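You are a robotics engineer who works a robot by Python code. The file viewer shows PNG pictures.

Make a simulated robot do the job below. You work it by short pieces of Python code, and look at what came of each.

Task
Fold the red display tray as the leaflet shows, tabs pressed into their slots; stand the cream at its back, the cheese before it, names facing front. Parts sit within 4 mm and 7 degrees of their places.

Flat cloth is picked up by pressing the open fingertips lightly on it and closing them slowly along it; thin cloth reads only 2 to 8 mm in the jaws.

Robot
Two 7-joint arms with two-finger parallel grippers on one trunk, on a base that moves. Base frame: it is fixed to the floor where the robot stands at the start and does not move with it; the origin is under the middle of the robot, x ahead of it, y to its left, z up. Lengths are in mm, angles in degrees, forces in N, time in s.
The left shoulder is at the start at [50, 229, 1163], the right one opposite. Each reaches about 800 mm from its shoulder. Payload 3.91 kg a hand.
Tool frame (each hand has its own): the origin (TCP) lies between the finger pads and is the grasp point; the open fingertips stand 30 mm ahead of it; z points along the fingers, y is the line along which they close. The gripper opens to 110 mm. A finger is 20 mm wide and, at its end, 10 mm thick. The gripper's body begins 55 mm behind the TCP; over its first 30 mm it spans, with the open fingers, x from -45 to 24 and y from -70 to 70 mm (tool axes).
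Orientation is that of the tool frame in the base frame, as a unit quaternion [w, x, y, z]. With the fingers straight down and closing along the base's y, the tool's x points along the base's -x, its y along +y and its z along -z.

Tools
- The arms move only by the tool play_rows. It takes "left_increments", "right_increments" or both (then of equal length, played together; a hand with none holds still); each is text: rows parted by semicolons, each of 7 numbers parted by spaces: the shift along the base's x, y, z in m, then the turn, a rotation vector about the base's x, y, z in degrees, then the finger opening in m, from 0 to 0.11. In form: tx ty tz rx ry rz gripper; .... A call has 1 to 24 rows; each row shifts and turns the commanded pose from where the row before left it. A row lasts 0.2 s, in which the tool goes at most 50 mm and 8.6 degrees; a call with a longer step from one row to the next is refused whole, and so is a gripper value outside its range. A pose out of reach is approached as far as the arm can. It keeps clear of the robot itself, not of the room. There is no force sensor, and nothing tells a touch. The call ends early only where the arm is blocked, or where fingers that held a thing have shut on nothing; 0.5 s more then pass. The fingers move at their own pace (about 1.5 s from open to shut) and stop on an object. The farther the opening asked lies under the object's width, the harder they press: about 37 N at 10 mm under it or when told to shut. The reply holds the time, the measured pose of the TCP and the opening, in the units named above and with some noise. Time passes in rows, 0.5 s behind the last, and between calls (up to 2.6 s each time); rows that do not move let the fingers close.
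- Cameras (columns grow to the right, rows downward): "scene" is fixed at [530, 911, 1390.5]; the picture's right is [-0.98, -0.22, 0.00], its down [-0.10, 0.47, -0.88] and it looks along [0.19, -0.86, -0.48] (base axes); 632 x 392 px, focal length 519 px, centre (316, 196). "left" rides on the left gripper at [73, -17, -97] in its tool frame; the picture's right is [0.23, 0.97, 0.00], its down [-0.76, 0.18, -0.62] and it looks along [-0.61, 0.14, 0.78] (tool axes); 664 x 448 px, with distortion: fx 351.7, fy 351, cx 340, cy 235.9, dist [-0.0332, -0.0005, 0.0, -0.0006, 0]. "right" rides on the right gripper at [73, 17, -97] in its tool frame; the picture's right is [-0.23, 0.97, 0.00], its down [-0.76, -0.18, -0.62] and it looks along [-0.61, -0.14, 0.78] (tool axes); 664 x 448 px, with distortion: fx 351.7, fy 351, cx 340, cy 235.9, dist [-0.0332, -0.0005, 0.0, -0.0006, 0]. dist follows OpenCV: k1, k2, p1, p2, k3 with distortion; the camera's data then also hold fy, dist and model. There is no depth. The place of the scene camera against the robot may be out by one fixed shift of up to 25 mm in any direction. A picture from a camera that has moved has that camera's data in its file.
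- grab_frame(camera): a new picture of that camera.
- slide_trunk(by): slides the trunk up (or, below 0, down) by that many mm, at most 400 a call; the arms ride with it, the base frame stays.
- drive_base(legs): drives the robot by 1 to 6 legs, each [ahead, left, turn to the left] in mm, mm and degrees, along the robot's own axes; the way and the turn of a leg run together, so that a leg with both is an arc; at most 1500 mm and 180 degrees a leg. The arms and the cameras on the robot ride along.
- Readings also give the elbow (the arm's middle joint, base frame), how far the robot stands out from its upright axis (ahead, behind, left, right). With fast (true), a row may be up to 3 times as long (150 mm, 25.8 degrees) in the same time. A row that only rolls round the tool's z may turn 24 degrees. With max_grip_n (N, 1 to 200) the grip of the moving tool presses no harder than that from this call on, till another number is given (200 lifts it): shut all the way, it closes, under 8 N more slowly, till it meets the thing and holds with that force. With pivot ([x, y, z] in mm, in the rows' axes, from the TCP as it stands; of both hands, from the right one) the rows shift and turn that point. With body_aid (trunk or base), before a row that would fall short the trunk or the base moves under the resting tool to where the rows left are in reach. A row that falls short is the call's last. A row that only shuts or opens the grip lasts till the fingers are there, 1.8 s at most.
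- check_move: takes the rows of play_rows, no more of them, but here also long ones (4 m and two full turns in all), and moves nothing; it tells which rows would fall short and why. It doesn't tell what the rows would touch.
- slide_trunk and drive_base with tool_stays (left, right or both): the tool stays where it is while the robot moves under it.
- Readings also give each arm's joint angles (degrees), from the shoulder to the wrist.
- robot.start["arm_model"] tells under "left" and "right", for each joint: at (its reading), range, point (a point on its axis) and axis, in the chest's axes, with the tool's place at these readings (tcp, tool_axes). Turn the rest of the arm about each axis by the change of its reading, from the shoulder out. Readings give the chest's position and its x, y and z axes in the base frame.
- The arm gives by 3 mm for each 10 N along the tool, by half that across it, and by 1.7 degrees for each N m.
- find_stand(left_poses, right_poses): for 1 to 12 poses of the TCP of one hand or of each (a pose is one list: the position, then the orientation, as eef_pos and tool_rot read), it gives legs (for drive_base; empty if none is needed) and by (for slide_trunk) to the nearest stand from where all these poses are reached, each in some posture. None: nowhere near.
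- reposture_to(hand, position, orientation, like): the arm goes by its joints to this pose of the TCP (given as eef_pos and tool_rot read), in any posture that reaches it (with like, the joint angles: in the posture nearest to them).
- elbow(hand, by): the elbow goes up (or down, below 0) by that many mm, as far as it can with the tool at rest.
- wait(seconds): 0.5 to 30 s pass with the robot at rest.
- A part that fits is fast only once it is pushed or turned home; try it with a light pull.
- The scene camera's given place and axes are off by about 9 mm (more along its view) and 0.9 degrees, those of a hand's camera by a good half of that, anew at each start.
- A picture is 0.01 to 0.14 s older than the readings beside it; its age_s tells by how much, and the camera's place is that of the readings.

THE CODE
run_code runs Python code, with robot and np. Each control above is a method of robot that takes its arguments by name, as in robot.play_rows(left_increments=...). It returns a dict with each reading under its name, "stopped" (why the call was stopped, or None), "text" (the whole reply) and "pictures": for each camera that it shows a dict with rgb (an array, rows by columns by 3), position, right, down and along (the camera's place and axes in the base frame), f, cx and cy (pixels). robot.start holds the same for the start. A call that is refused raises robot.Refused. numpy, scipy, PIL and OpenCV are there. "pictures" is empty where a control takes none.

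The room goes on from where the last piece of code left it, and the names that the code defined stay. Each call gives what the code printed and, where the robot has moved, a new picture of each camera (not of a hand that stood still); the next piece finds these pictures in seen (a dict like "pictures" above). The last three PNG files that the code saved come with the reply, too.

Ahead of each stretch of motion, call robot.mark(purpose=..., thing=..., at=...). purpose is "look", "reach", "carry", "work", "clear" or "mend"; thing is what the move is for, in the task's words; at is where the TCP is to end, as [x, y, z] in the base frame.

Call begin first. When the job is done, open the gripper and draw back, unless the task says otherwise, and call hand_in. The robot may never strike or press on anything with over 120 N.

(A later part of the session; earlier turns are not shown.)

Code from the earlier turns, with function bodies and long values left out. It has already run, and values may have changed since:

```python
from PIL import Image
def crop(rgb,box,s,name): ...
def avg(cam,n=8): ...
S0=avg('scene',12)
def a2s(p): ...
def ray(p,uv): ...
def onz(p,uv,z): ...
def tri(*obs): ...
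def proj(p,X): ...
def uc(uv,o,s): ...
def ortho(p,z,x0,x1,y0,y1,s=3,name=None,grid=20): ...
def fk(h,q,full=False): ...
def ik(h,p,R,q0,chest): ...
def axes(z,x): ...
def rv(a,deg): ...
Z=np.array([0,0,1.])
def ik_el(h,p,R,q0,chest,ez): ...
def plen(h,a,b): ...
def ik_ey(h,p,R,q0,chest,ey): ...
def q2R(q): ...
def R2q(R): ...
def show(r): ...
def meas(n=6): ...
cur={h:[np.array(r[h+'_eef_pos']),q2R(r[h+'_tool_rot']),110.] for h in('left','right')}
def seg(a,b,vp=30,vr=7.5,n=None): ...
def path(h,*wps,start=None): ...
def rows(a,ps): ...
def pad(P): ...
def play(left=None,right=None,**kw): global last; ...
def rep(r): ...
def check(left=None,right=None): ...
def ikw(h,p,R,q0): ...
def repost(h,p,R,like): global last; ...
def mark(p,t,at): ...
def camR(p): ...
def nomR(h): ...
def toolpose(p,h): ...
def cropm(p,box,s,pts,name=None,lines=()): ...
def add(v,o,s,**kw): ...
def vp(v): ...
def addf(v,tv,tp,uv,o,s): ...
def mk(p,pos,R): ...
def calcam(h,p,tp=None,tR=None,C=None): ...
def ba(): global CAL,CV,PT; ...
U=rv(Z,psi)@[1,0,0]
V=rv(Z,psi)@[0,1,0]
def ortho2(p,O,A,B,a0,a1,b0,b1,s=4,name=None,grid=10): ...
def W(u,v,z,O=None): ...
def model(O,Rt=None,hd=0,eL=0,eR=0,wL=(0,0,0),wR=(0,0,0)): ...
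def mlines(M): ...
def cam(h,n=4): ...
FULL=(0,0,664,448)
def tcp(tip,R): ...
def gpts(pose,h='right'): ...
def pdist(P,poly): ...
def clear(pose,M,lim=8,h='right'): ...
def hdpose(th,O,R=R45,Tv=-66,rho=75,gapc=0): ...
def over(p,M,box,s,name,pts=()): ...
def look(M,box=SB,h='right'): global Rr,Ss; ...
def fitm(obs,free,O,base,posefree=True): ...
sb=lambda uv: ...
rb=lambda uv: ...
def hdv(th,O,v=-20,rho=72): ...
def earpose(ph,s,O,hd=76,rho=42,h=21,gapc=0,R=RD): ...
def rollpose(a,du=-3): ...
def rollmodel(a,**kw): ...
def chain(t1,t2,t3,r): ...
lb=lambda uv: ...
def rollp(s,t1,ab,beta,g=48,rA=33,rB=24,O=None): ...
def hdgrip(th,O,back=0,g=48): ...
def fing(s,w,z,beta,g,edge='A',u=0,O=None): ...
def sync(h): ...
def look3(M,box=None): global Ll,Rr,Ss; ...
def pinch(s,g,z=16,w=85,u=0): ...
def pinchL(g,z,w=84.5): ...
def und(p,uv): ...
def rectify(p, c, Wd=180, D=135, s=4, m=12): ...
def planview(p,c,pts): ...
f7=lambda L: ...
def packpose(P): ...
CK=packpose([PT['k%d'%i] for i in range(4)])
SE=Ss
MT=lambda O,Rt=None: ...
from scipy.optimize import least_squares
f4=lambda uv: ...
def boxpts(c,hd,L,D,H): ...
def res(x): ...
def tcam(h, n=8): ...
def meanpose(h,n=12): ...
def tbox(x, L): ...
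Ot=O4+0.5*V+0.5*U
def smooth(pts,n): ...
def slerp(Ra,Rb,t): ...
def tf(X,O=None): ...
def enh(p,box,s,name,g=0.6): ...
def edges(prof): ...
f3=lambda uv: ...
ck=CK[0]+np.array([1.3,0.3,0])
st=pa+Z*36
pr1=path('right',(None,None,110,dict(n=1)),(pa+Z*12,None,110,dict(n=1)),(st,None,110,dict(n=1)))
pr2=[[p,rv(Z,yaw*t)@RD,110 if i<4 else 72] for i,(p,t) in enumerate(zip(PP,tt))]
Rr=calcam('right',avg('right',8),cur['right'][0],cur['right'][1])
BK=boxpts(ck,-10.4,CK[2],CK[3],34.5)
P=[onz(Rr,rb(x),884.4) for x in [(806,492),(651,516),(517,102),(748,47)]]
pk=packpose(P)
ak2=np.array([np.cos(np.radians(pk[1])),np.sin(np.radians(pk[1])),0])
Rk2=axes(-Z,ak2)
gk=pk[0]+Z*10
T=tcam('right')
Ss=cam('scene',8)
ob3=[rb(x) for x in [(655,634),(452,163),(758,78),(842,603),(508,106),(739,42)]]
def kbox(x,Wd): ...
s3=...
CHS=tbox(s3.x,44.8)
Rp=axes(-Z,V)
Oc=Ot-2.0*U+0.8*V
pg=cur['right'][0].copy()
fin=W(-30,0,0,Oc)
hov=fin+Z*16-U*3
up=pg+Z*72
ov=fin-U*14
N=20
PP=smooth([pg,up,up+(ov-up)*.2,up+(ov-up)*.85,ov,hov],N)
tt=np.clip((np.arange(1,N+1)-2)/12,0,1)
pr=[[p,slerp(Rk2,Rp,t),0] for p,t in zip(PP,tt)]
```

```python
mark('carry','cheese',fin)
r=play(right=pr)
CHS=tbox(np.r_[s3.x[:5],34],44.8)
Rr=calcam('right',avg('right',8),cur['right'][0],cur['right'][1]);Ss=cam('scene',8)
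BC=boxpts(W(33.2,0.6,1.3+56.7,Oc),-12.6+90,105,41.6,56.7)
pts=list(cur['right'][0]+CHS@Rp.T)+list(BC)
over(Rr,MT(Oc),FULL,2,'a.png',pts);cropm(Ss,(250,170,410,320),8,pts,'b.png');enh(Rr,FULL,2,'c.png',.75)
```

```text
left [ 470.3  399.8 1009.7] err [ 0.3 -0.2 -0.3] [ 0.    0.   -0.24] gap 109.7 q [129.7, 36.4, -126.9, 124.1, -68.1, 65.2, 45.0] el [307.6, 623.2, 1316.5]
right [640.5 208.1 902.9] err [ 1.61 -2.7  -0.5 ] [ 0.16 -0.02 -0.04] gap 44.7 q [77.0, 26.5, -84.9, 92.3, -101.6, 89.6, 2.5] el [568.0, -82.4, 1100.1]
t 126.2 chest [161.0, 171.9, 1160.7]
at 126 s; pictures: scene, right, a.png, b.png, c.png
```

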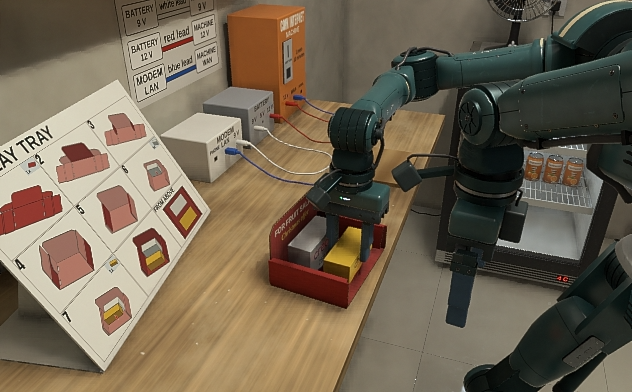

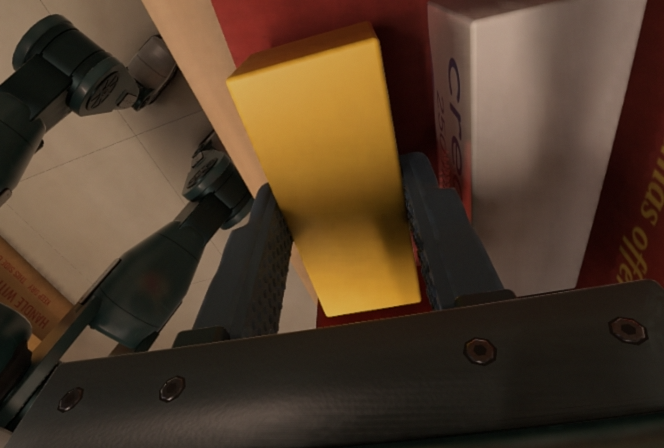

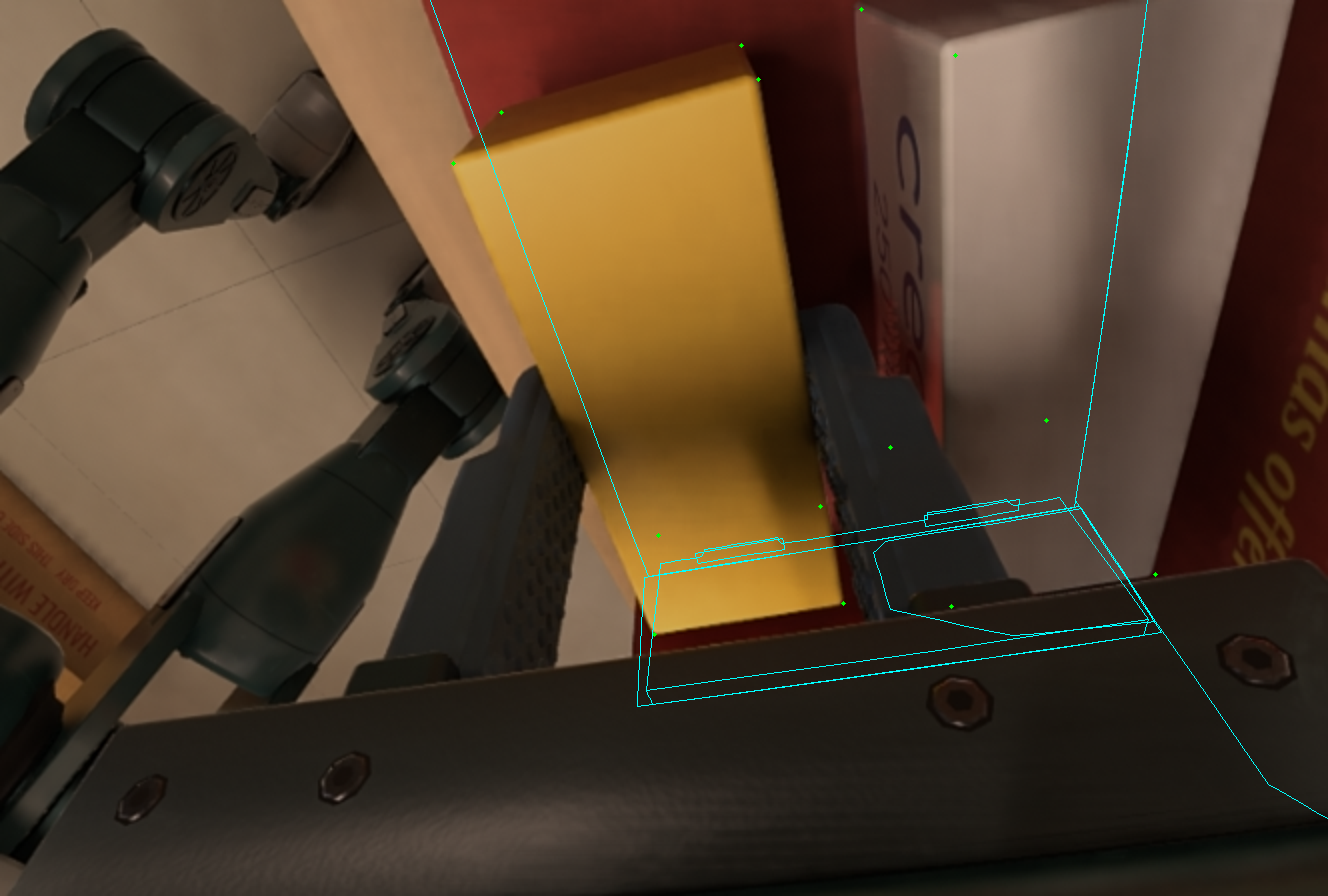

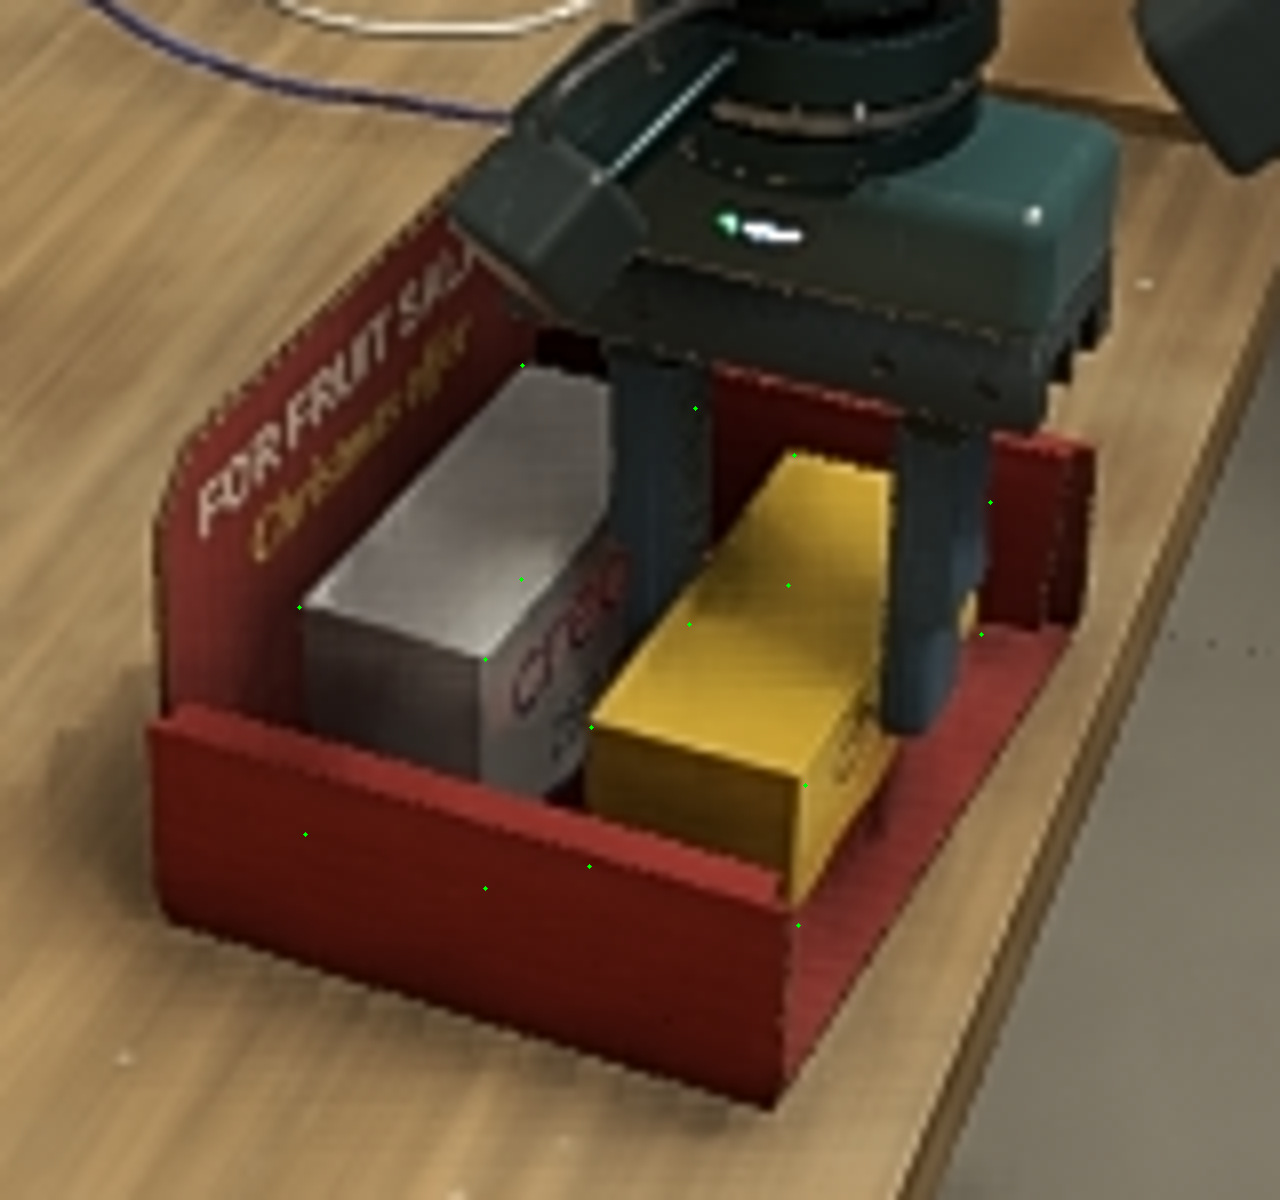

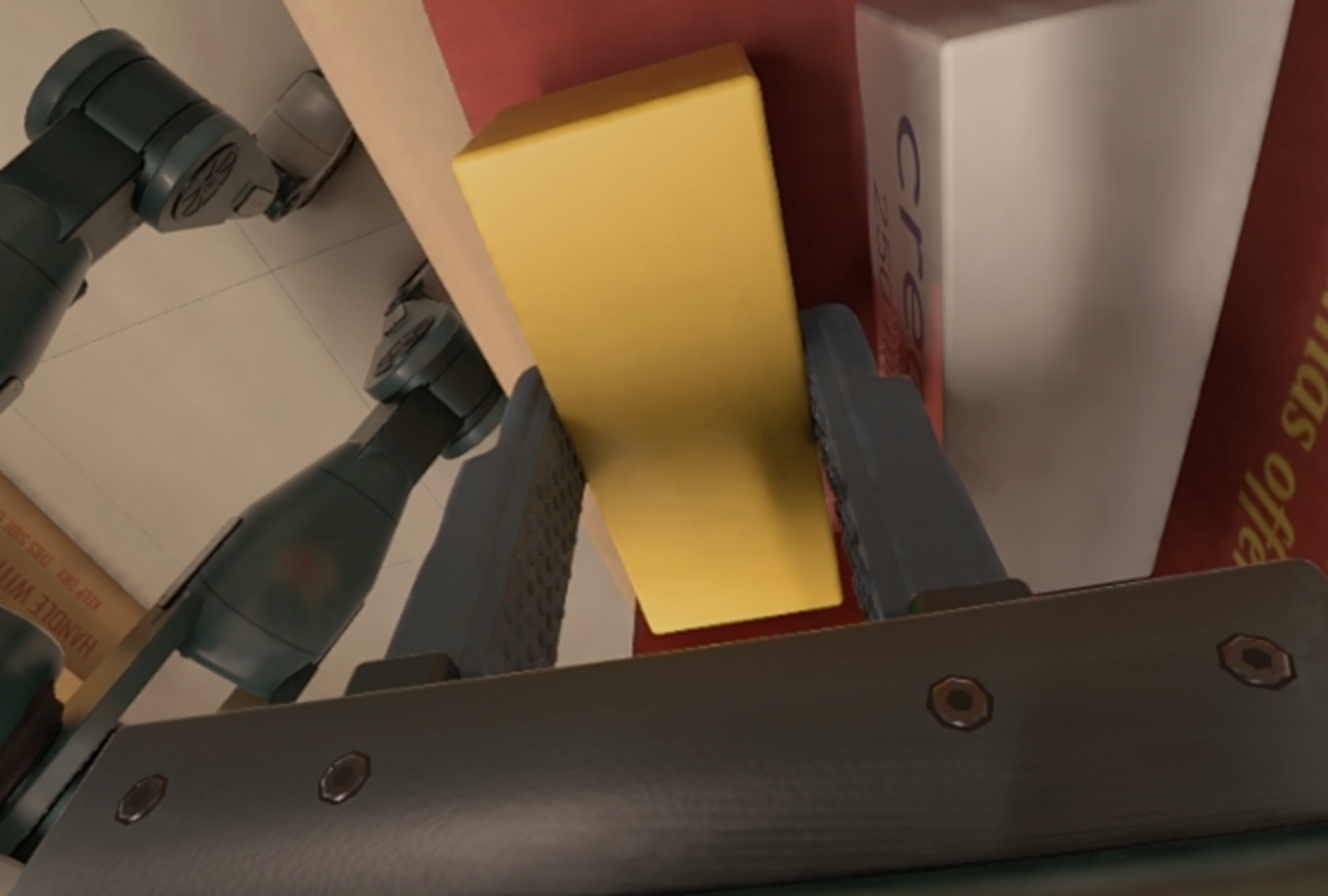

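```python
for z in (898.5,899.4,900.5):
    print(z,[tf(onz(Rr,rb(uv),z),Oc)[:2] for uv in [(944,41),(944,440),(1294,1),(1152,575)]])
print('cream bottom',tf(onz(Rr,rb((856,2)),842.7),Oc))
print('front',[tf(onz(Rr,rb(uv),842.7),Oc)[:2] for uv in [(422,1),(472,135)]])
print('cheese',[tf(p,Oc) for p in (cur['right'][0]+CHS@Rp.T)[:4]],tf((cur['right'][0]+CHS@Rp.T)[:4].mean(0),Oc),tf(cur['right'][0],Oc))
```

```text
898.5 [array([11.35, 54.74]), array([11.03, -7.46]), array([53.6 , 50.48]), array([ 54.01, -53.04])]
899.4 [array([11.08, 54.91]), array([10.77, -6.73]), array([52.95, 50.68]), array([ 53.36, -51.9 ])]
900.5 [array([10.76, 55.11]), array([10.46, -5.84]), array([52.17, 50.93]), array([ 52.57, -50.5 ])]
cream bottom [11.53 54.49  1.3 ]
front [array([-67.15,  73.09]), array([-67.38,  48.88])]
cheese [array([-54.28, -56.7 ,  49.51]), array([-56.07,  53.48,  49.51]), array([-11.28,  54.21,  49.51]), array([ -9.49, -55.98,  49.51])] [-32.78  -1.25  49.51] [-33.   0.  62.]
at 126 s; pictures: none, as the robot has not moved
```

```python
fin=cur['right'][0]+1.3*U+2.0*V;fin[2]=887.0
Rp2=rv(Z,-1.0)@Rp
mark('carry','cheese',fin)
r=play(right=path('right',(fin+Z*5,Rp2,0,dict(n=2)),(fin,None,0,dict(n=2))))
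Rr=calcam('right',avg('right',8),cur['right'][0],cur['right'][1]);Ss=cam('scene',8)
pts=list(cur['right'][0]+CHS@Rp2.T)
cropm(Ss,(250,170,410,320),8,pts,'b.png');enh(Rr,FULL,2,'a.png',.75);print(toolpose(avg('right',1),'right')[0]-fin)
```

```text
left [ 470.3  399.8 1009.7] err [ 0.3 -0.2 -0.3] [ 0.    0.   -0.24] gap 109.7 q [129.7, 36.4, -126.9, 124.1, -68.1, 65.2, 45.0] el [307.6, 623.2, 1316.5]
right [641.1 211.9 889.6] err [ 0.5  -0.57  2.6 ] [ 0.    0.   -0.03] gap 44.7 q [75.8, 25.8, -85.7, 91.0, -102.9, 88.3, 3.3] el [567.1, -80.0, 1091.0]
t 127.3 chest [161.3, 171.7, 1161.9]
[ 0.24 -1.47  1.38]
at 127 s; pictures: scene, right, b.png, a.png
```

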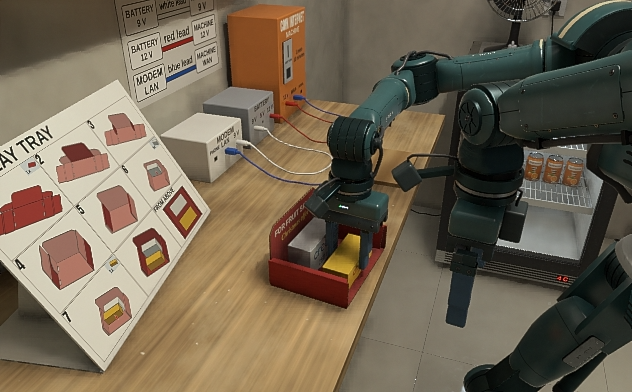

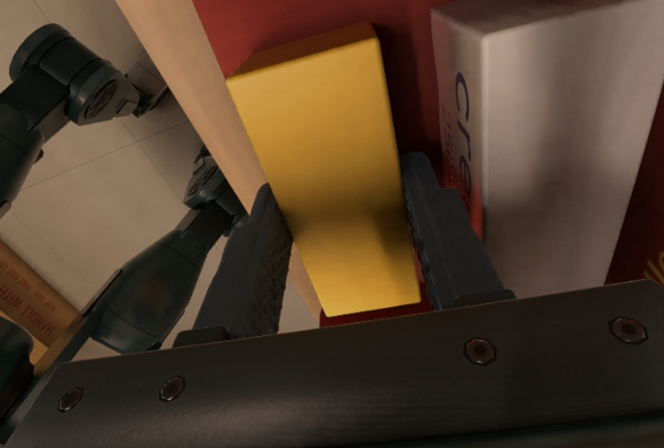

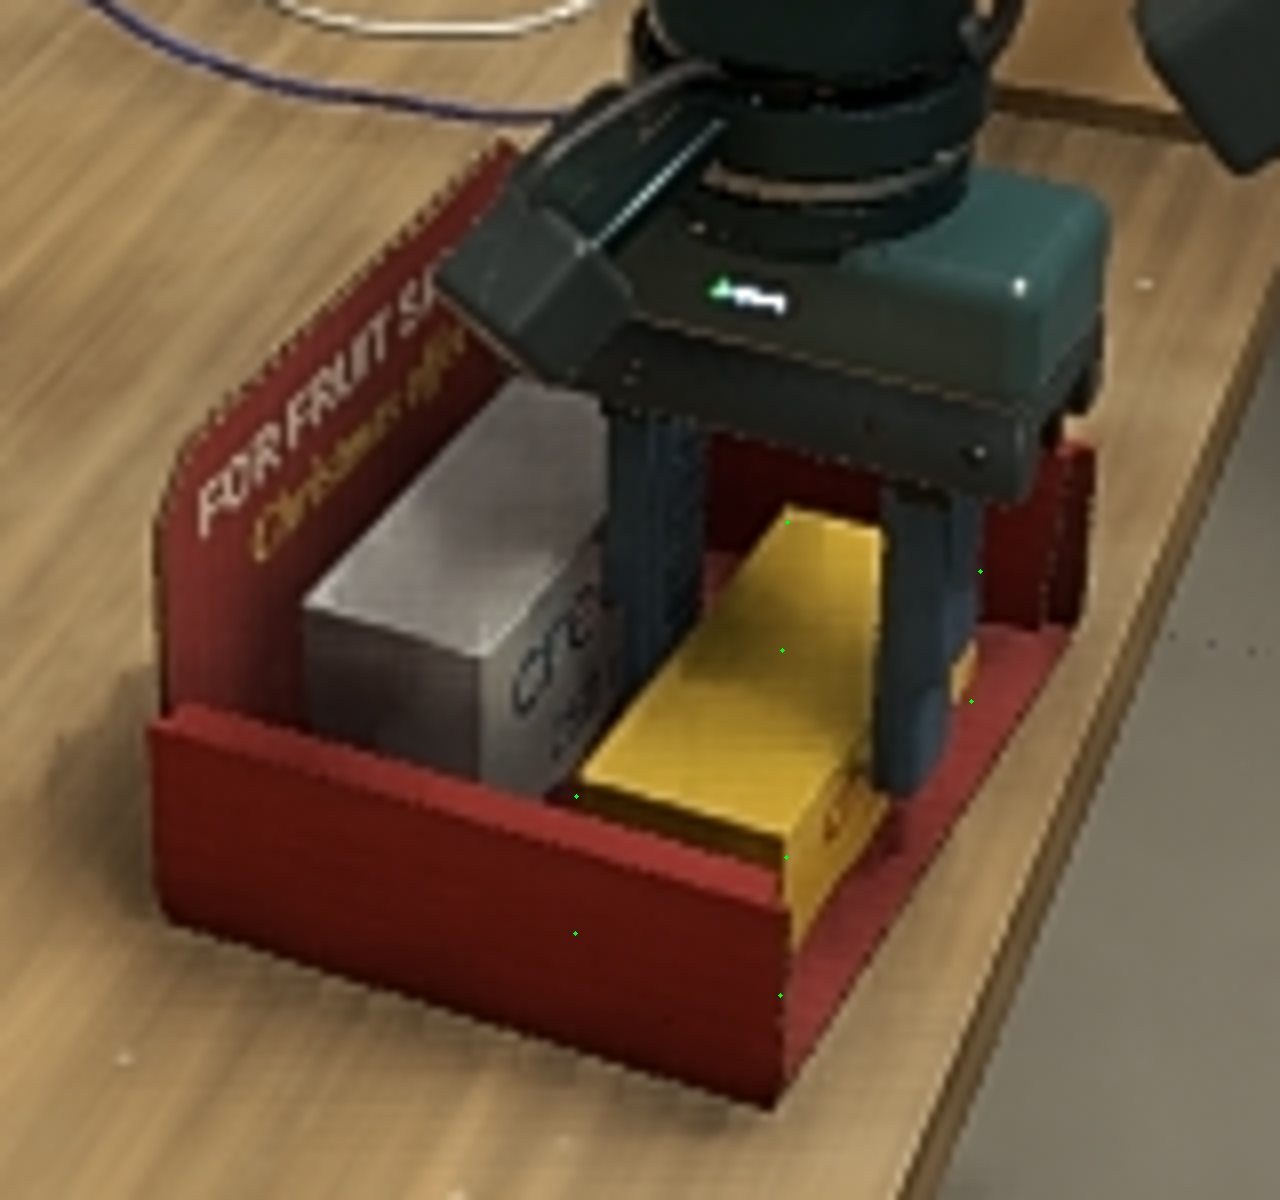

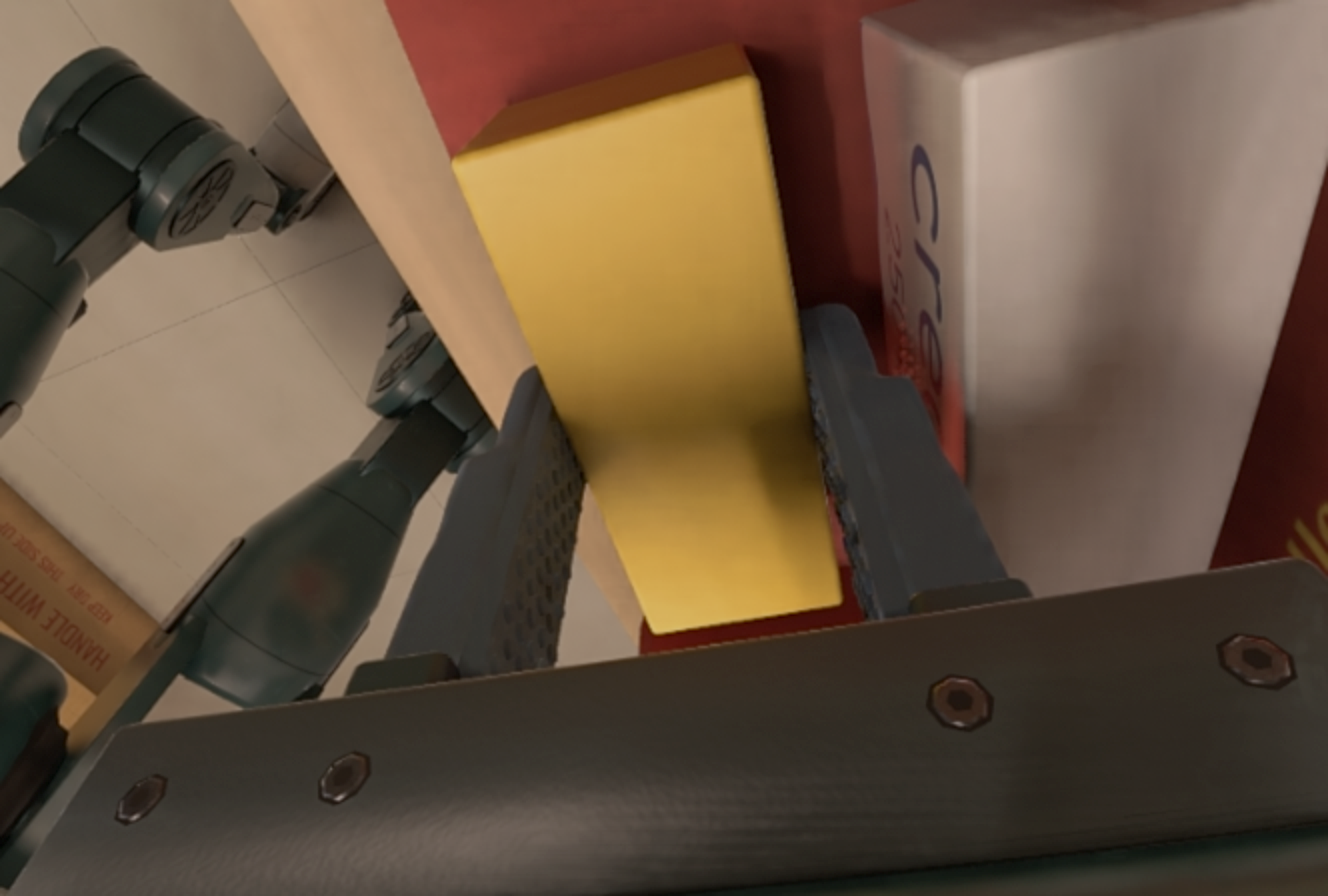

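```python
for dz in (1,2,3,4):
    a=tf(onz(Rr,rb((862,18)),842.7-dz),Oc)[:2];b=tf(onz(Rr,rb((968,70)),899.4-dz),Oc)[:2];c=tf(onz(Rr,rb((966,475)),899.4-dz),Oc)[:2]
    bk=[tf(onz(Rr,rb(uv),899.4-dz),Oc)[:2] for uv in [(1327,168),(1210,568)]]
    fr=[tf(onz(Rr,rb(uv),842.7-dz),Oc)[:2] for uv in [(384,1),(451,158)]]
    ch=[tf(onz(Rr,rb(uv),842.7-dz),Oc)[:2] for uv in [(508,106),(739,42)]]
    print(dz,'cream b/t',a,b,c,'back',bk,'front',fr,'cheese',ch)
print('cheese',[tf(p,Oc) for p in (cur['right'][0]+CHS@Rp2.T)[:4]],tf((cur['right'][0]+CHS@Rp2.T)[:4].mean(0),Oc),tf(cur['right'][0],Oc))
```

```text
1 cream b/t [11.68 55.03] [11.31 55.74] [10.93 -0.53] back [array([52.35, 36.13]), array([ 52.85, -32.42])] front [array([-65.86,  77.25]), array([-65.78,  51.02])] cheese [array([-51.86,  56.72]), array([-9.32, 56.44])]
2 cream b/t [11.87 54.88] [11.62 55.51] [11.24 -1.44] back [array([53.16, 35.66]), array([ 53.67, -33.71])] front [array([-66.22,  77.27]), array([-66.15,  50.85])] cheese [array([-52.12,  56.6 ]), array([-9.28, 56.31])]
3 cream b/t [12.06 54.74] [11.94 55.28] [11.55 -2.35] back [array([53.97, 35.2 ]), array([ 54.48, -35.  ])] front [array([-66.59,  77.29]), array([-66.51,  50.68])] cheese [array([-52.38,  56.47]), array([-9.24, 56.18])]
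4 cream b/t [12.25 54.6 ] [12.25 55.05] [11.86 -3.25] back [array([54.77, 34.73]), array([ 55.3 , -36.29])] front [array([-66.95,  77.31]), array([-66.87,  50.51])] cheese [array([-52.65,  56.34]), array([-9.2 , 56.05])]
cheese [array([-53.97, -54.32,  33.11]), array([-53.84,  55.88,  33.11]), array([-9.04, 55.83, 33.11]), array([ -9.17, -54.38,  33.11])] [-31.5    0.75  33.11] [-31.7   2.   45.6]
at 127 s; pictures: none, as the robot has not moved
```

```python
pa=cur['right'][0].copy()
top=pa+Z*100-U*12+V*8
mark('clear','cheese',top)
r=play(right=path('right',(None,None,50.5,dict(n=1)),(pa+Z*10,None,50.5,dict(n=1)),(pa+Z*52,None,50.5,dict(n=2)),(pa+Z*78-U*4+V*3,None,50.5,dict(n=1)),(top,None,110,dict(n=1))))
Rr=calcam('right',avg('right',8),cur['right'][0],cur['right'][1]);Ss=cam('scene',8)
BKf=boxpts(W(-30,0,1.3+34.5,Oc),-12.6+90,109.5,44.8,34.5);BCf=boxpts(W(32.4,0,1.3+56.7,Oc),-12.6+90,105,41.6,56.7)
over(Rr,MT(Oc),FULL,2,'a.png',list(BKf)+list(BCf));cropm(Ss,(250,170,410,320),8,[],'b.png');enh(Rr,FULL,2,'c.png',.75)
```

```text
left [ 470.2  399.7 1009.7] err [ 0.2 -0.3 -0.3] [ 0.    0.   -0.24] gap 109.7 q [129.7, 36.4, -126.9, 124.1, -68.1, 65.2, 45.0] el [307.6, 623.2, 1316.5]
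right [632.8 221.9 989.4] err [ 2.17 -1.    2.4 ] [ 0.11  0.23 -0.19] gap 96.4 q [84.6, 24.4, -79.8, 93.2, -94.3, 98.1, 6.5] el [578.1, -70.6, 1140.4]
t 129.2 chest [161.2, 171.6, 1161.8]
at 129 s; pictures: scene, right, a.png, b.png, c.png
```

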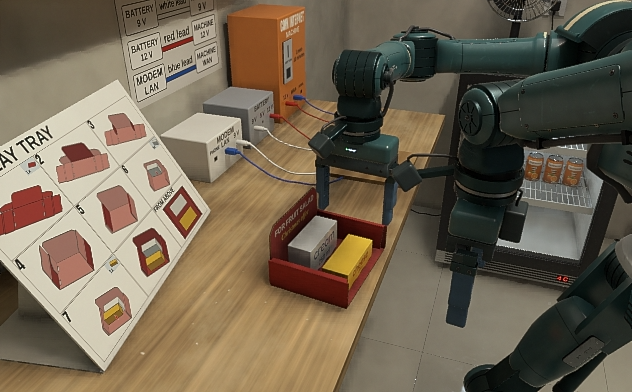

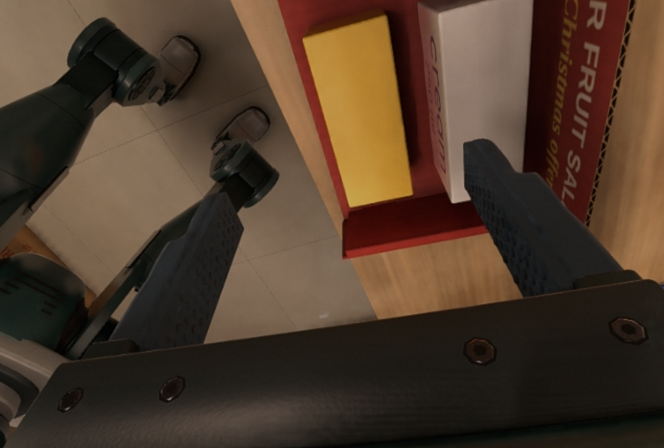

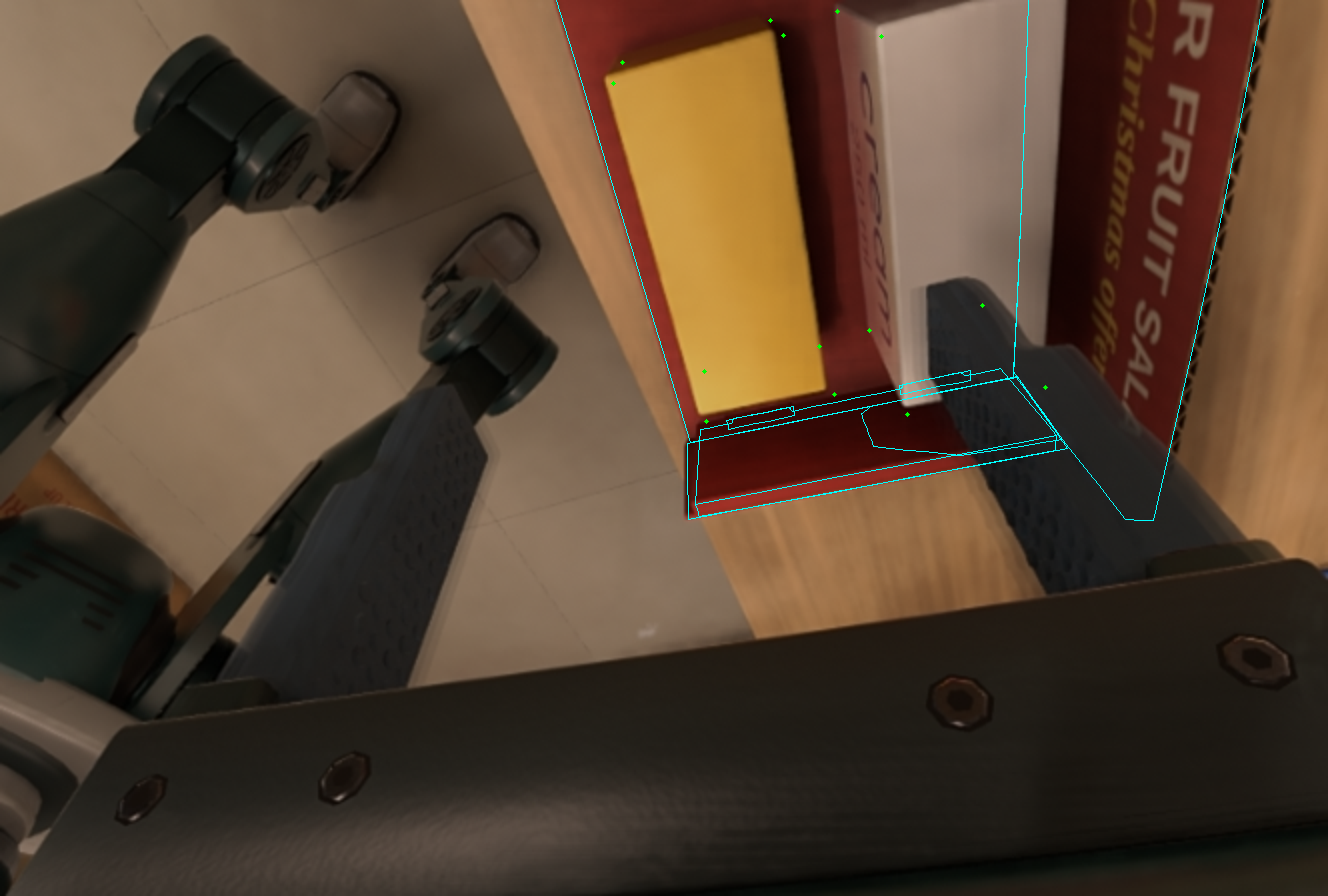

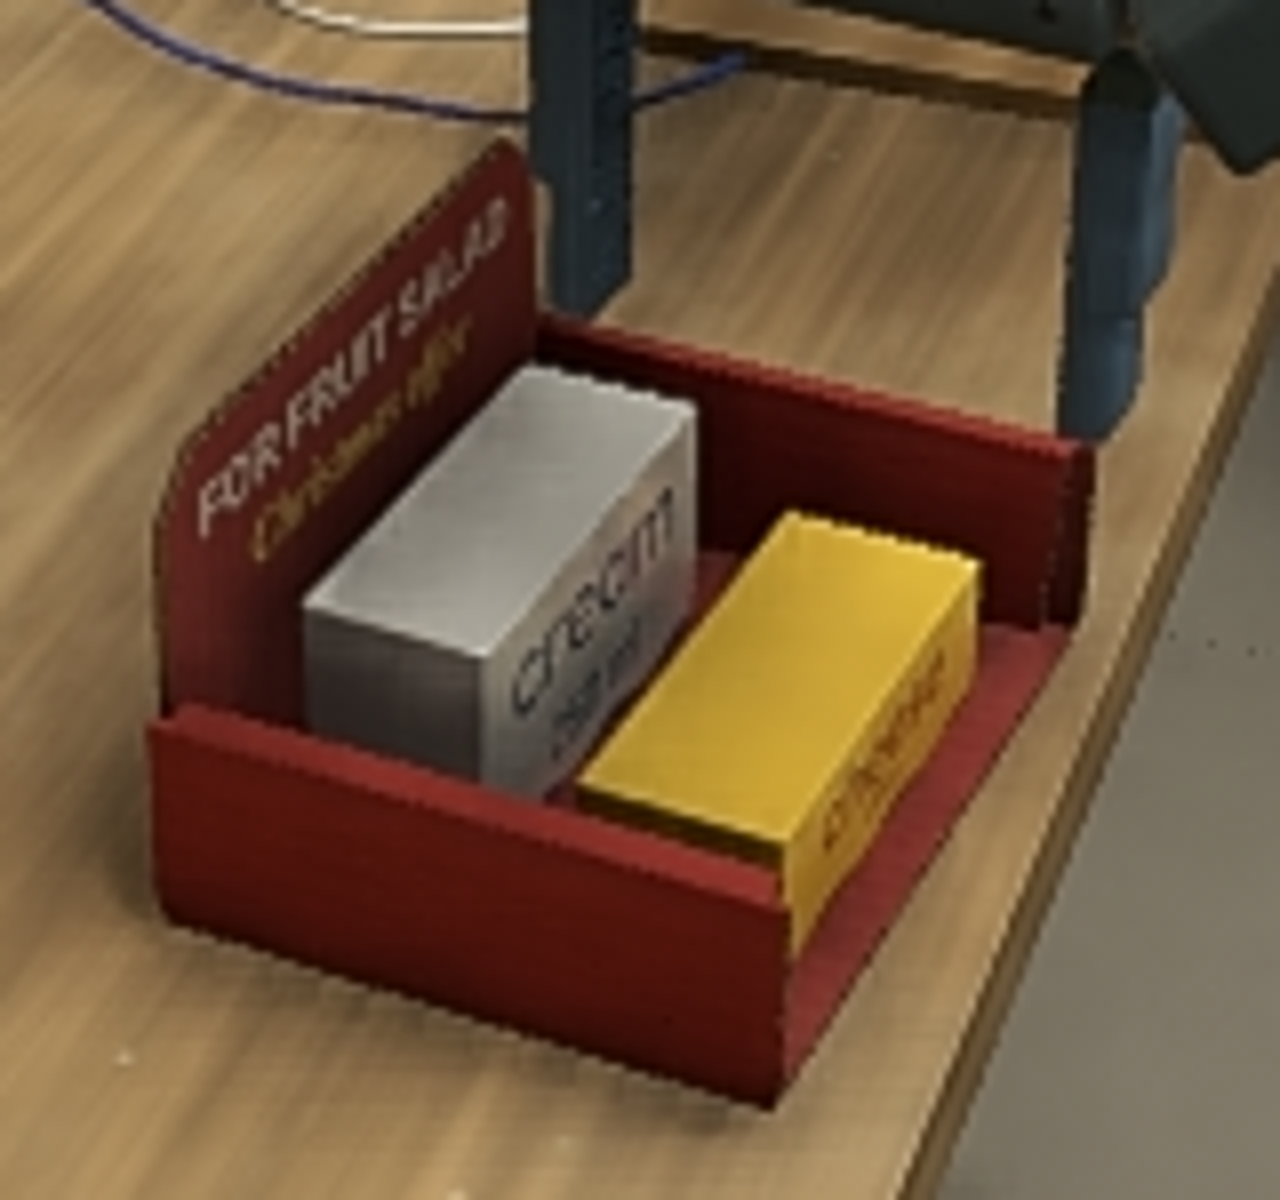

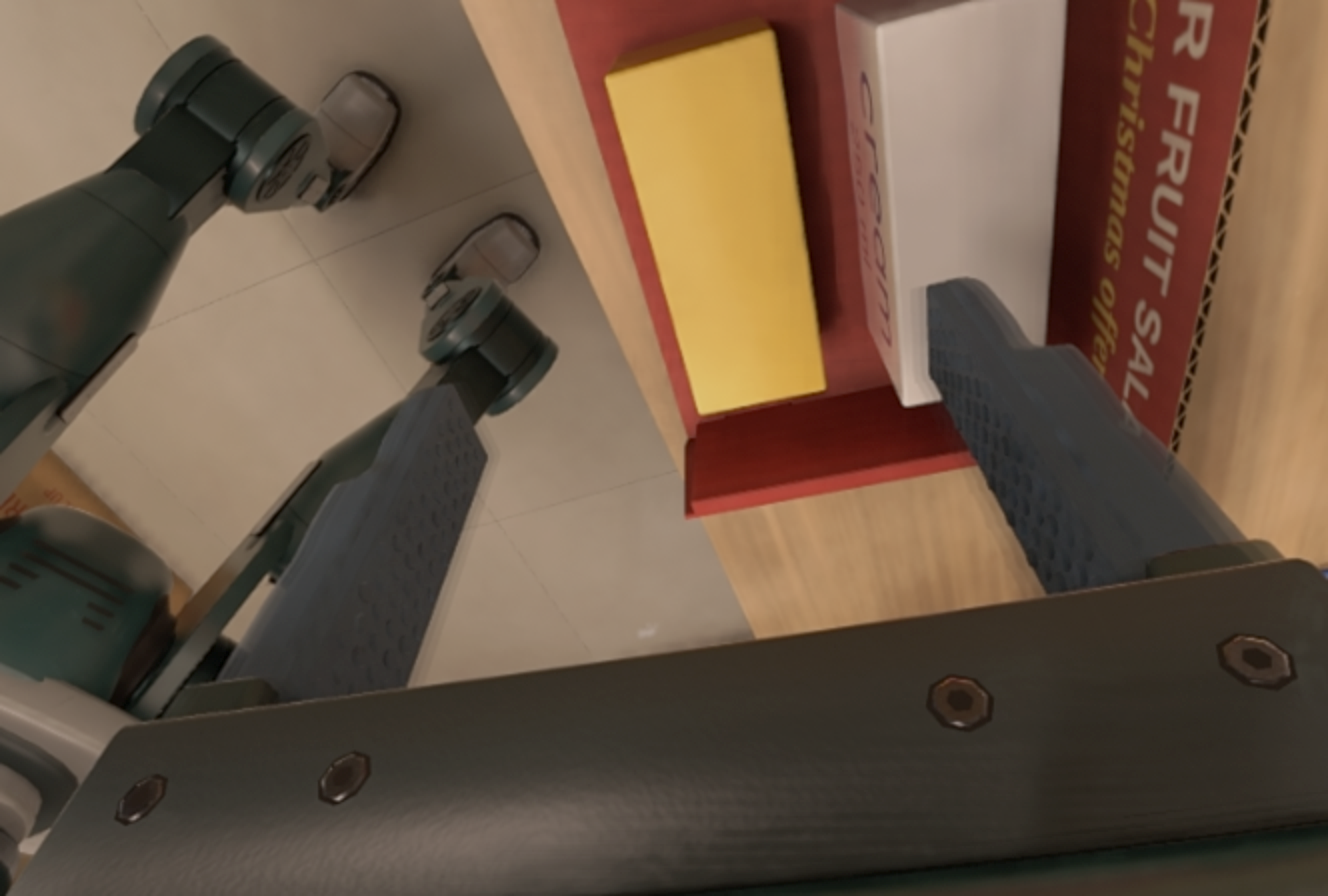

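```python
Rr=calcam('right',avg('right',8),cur['right'][0],cur['right'][1])
enh(Rr,(320,160,500,280),7,'a.png',.6)
for dz in (1.5,2.5,3.5):
    g=lambda uv,z:tf(onz(Rr,rb(uv),z-dz),Oc)[:2]
    ch=np.array([g(uv,842.7+34.5) for uv in [(605,76),(773,28),(826,390),(700,416)]])
    cr=np.array([g(uv,899.4) for uv in [(877,26),(903,407),(1066,1),(1047,340)]])
    print(dz,'cheese',ch.mean(0),ch.ravel(),'\n  cream',cr[:,0].mean().round(1),cr[:2,1].mean().round(1),cr.ravel())
    print('  front',g((554,1),842.7),g((688,435),842.7),'Rfloor',g((700,425),842.7),g((890,385),842.7),'Rtop',g((686,518),891),g((972,466),891),'hd',g((1257,1),943.4),g((1170,445),943.4))
f8=lambda uv:uc(uv,(250,170),8)
g=lambda uv,z:tf(onz(Ss,f8(uv),z),Oc)[:2]
print('scene cheese',np.array([g(uv,877.2) for uv in [(578,783),(785,843),(980,560),(788,513)]]).mean(0))
print('scene cream',np.array([g(uv,899.4) for uv in [(302,604),(487,657),(697,405),(527,365)]]).mean(0))
print('scene tray top corners',g((147,725),891),g((789,915),891),g((1095,445),891),(g((147,725),891)+g((1095,445),891))/2)
d=np.abs(Ss['rgb'].astype(int)-SE['rgb'].astype(int)).sum(2)
Image.fromarray(np.clip(d*2,0,255).astype(np.uint8)).resize((1264,784)).save('b.png')
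```

```text
1.5 cheese [-32.01   1.67] [-54.01  56.6   -9.76  56.76  -9.95 -53.34 -54.33 -53.35] 
  cream 32.0 1.9 [ 11.14  54.47  10.87 -50.67  52.58  49.8   53.47 -37.03]
  front [-66.84  74.45] [-65.98 -84.3 ] Rfloor [-59.94 -80.55] [ 18.04 -79.98] Rtop [-67.77 -87.06] [ 34.85 -87.58] hd [65.92 50.65] [ 66.84 -46.38]
2.5 cheese [-32.04   1.27] [-54.15  56.48  -9.67  56.63  -9.87 -54.   -54.46 -54.01] 
  cream 32.3 1.5 [ 11.35  54.32  11.08 -51.4   53.01  49.62  53.9  -37.68]
  front [-67.01  74.41] [-66.14 -85.  ] Rfloor [-60.08 -81.23] [ 18.23 -80.65] Rtop [-67.98 -87.95] [ 35.17 -88.47] hd [66.58 50.42] [ 67.52 -47.31]
3.5 cheese [-32.06   0.88] [-54.28  56.35  -9.59  56.5   -9.79 -54.66 -54.6  -54.67] 
  cream 32.7 1.0 [ 11.56  54.16  11.28 -52.12  53.44  49.44  54.34 -38.33]
  front [-67.17  74.38] [-66.31 -85.69] Rfloor [-60.22 -81.91] [ 18.41 -81.33] Rtop [-68.19 -88.83] [ 35.5  -89.35] hd [67.25 50.19] [ 68.19 -48.23]
scene cheese [-31.38   0.4 ]
scene cream [32.83 -0.39]
scene tray top corners [67.45 91.23] [-68.4   91.75] [-67.34 -88.24] [0.06 1.49]
at 129 s; pictures: a.png, b.png
```

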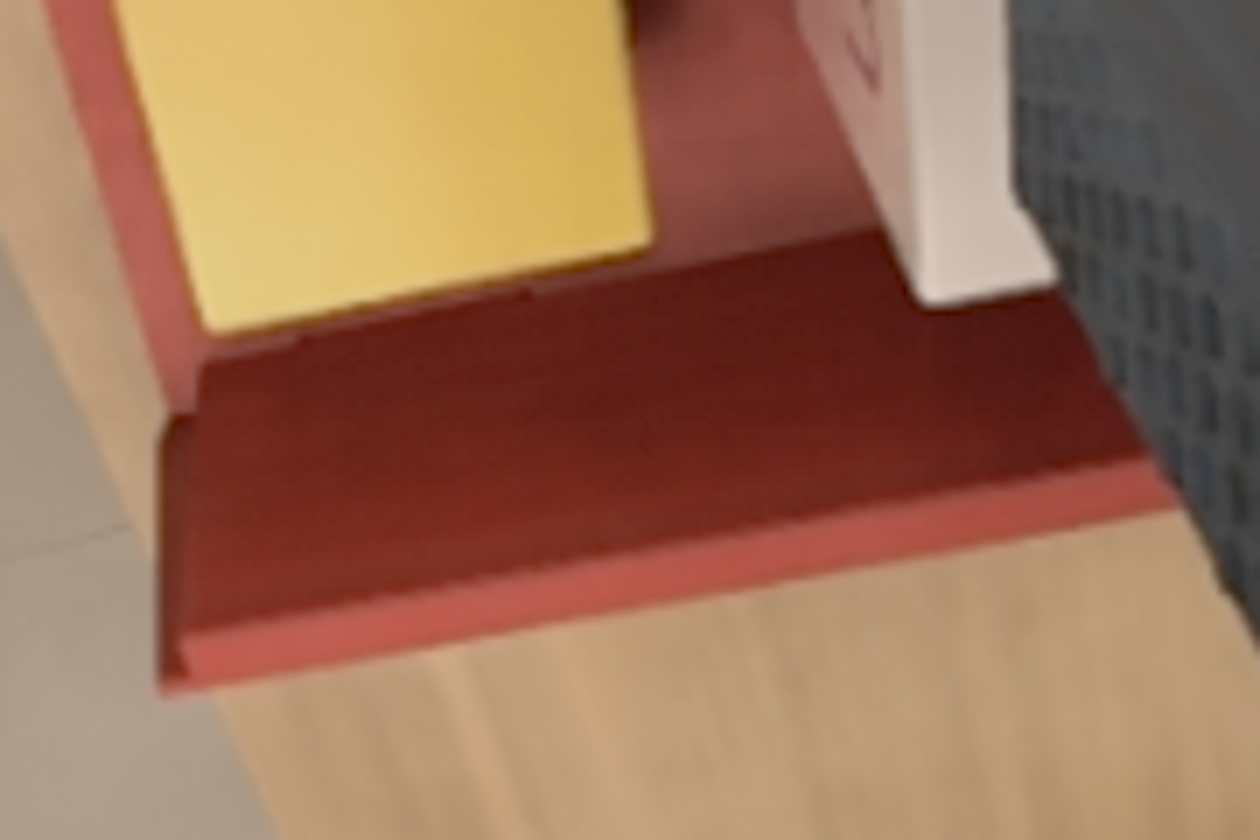

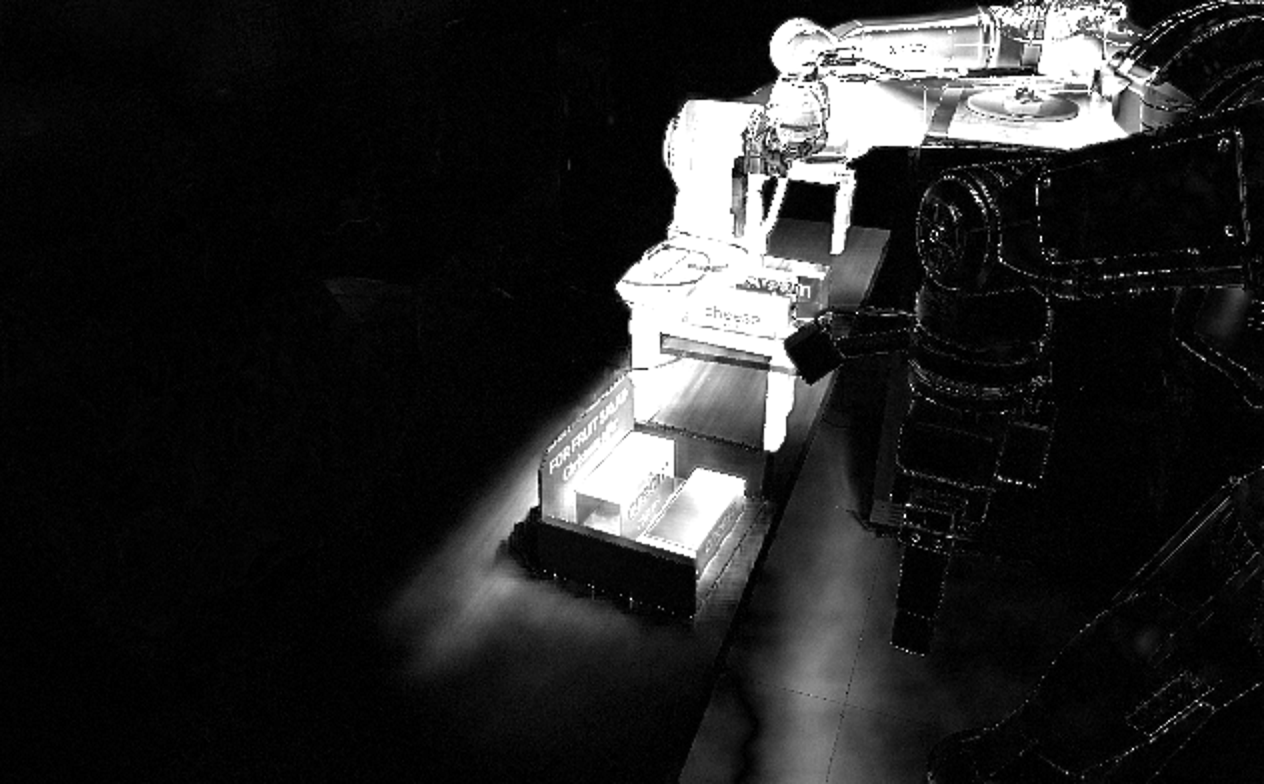

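```python
bk=W(-150,-90,0,Oc);bk[2]=1020
pr=path('right',(bk,None,110,dict(n=5)))
check(right=pr)
mark('clear','cheese',bk)
r=play(right=pr)
Ss=cam('scene',8)
Image.fromarray(Ss['rgb']).resize((1264,784),Image.BICUBIC).save('a.png');cropm(Ss,(250,170,410,320),8,[],'b.png');Image.fromarray(S0['rgb']).resize((1264,784),Image.BICUBIC).save('c.png')
```

```text
every row is in reach
left [ 470.3  399.9 1009.7] err [ 0.3 -0.1 -0.3] [-0.11  0.01 -0.24] gap 109.7 q [129.6, 36.4, -127.0, 124.1, -68.4, 65.0, 45.1] el [308.8, 624.1, 1317.3]
right [ 504.8  146.4 1022. ] err [-0.26 -2.13  2.  ] [ 0.18  0.14 -0.19] gap 110.1 q [89.1, 38.6, -78.9, 127.8, -83.9, 98.6, 28.1] el [558.4, -144.7, 1161.6]
t 130.8 chest [161.3, 171.7, 1163.3]
at 131 s; pictures: scene, right, a.png, b.png, c.png
```

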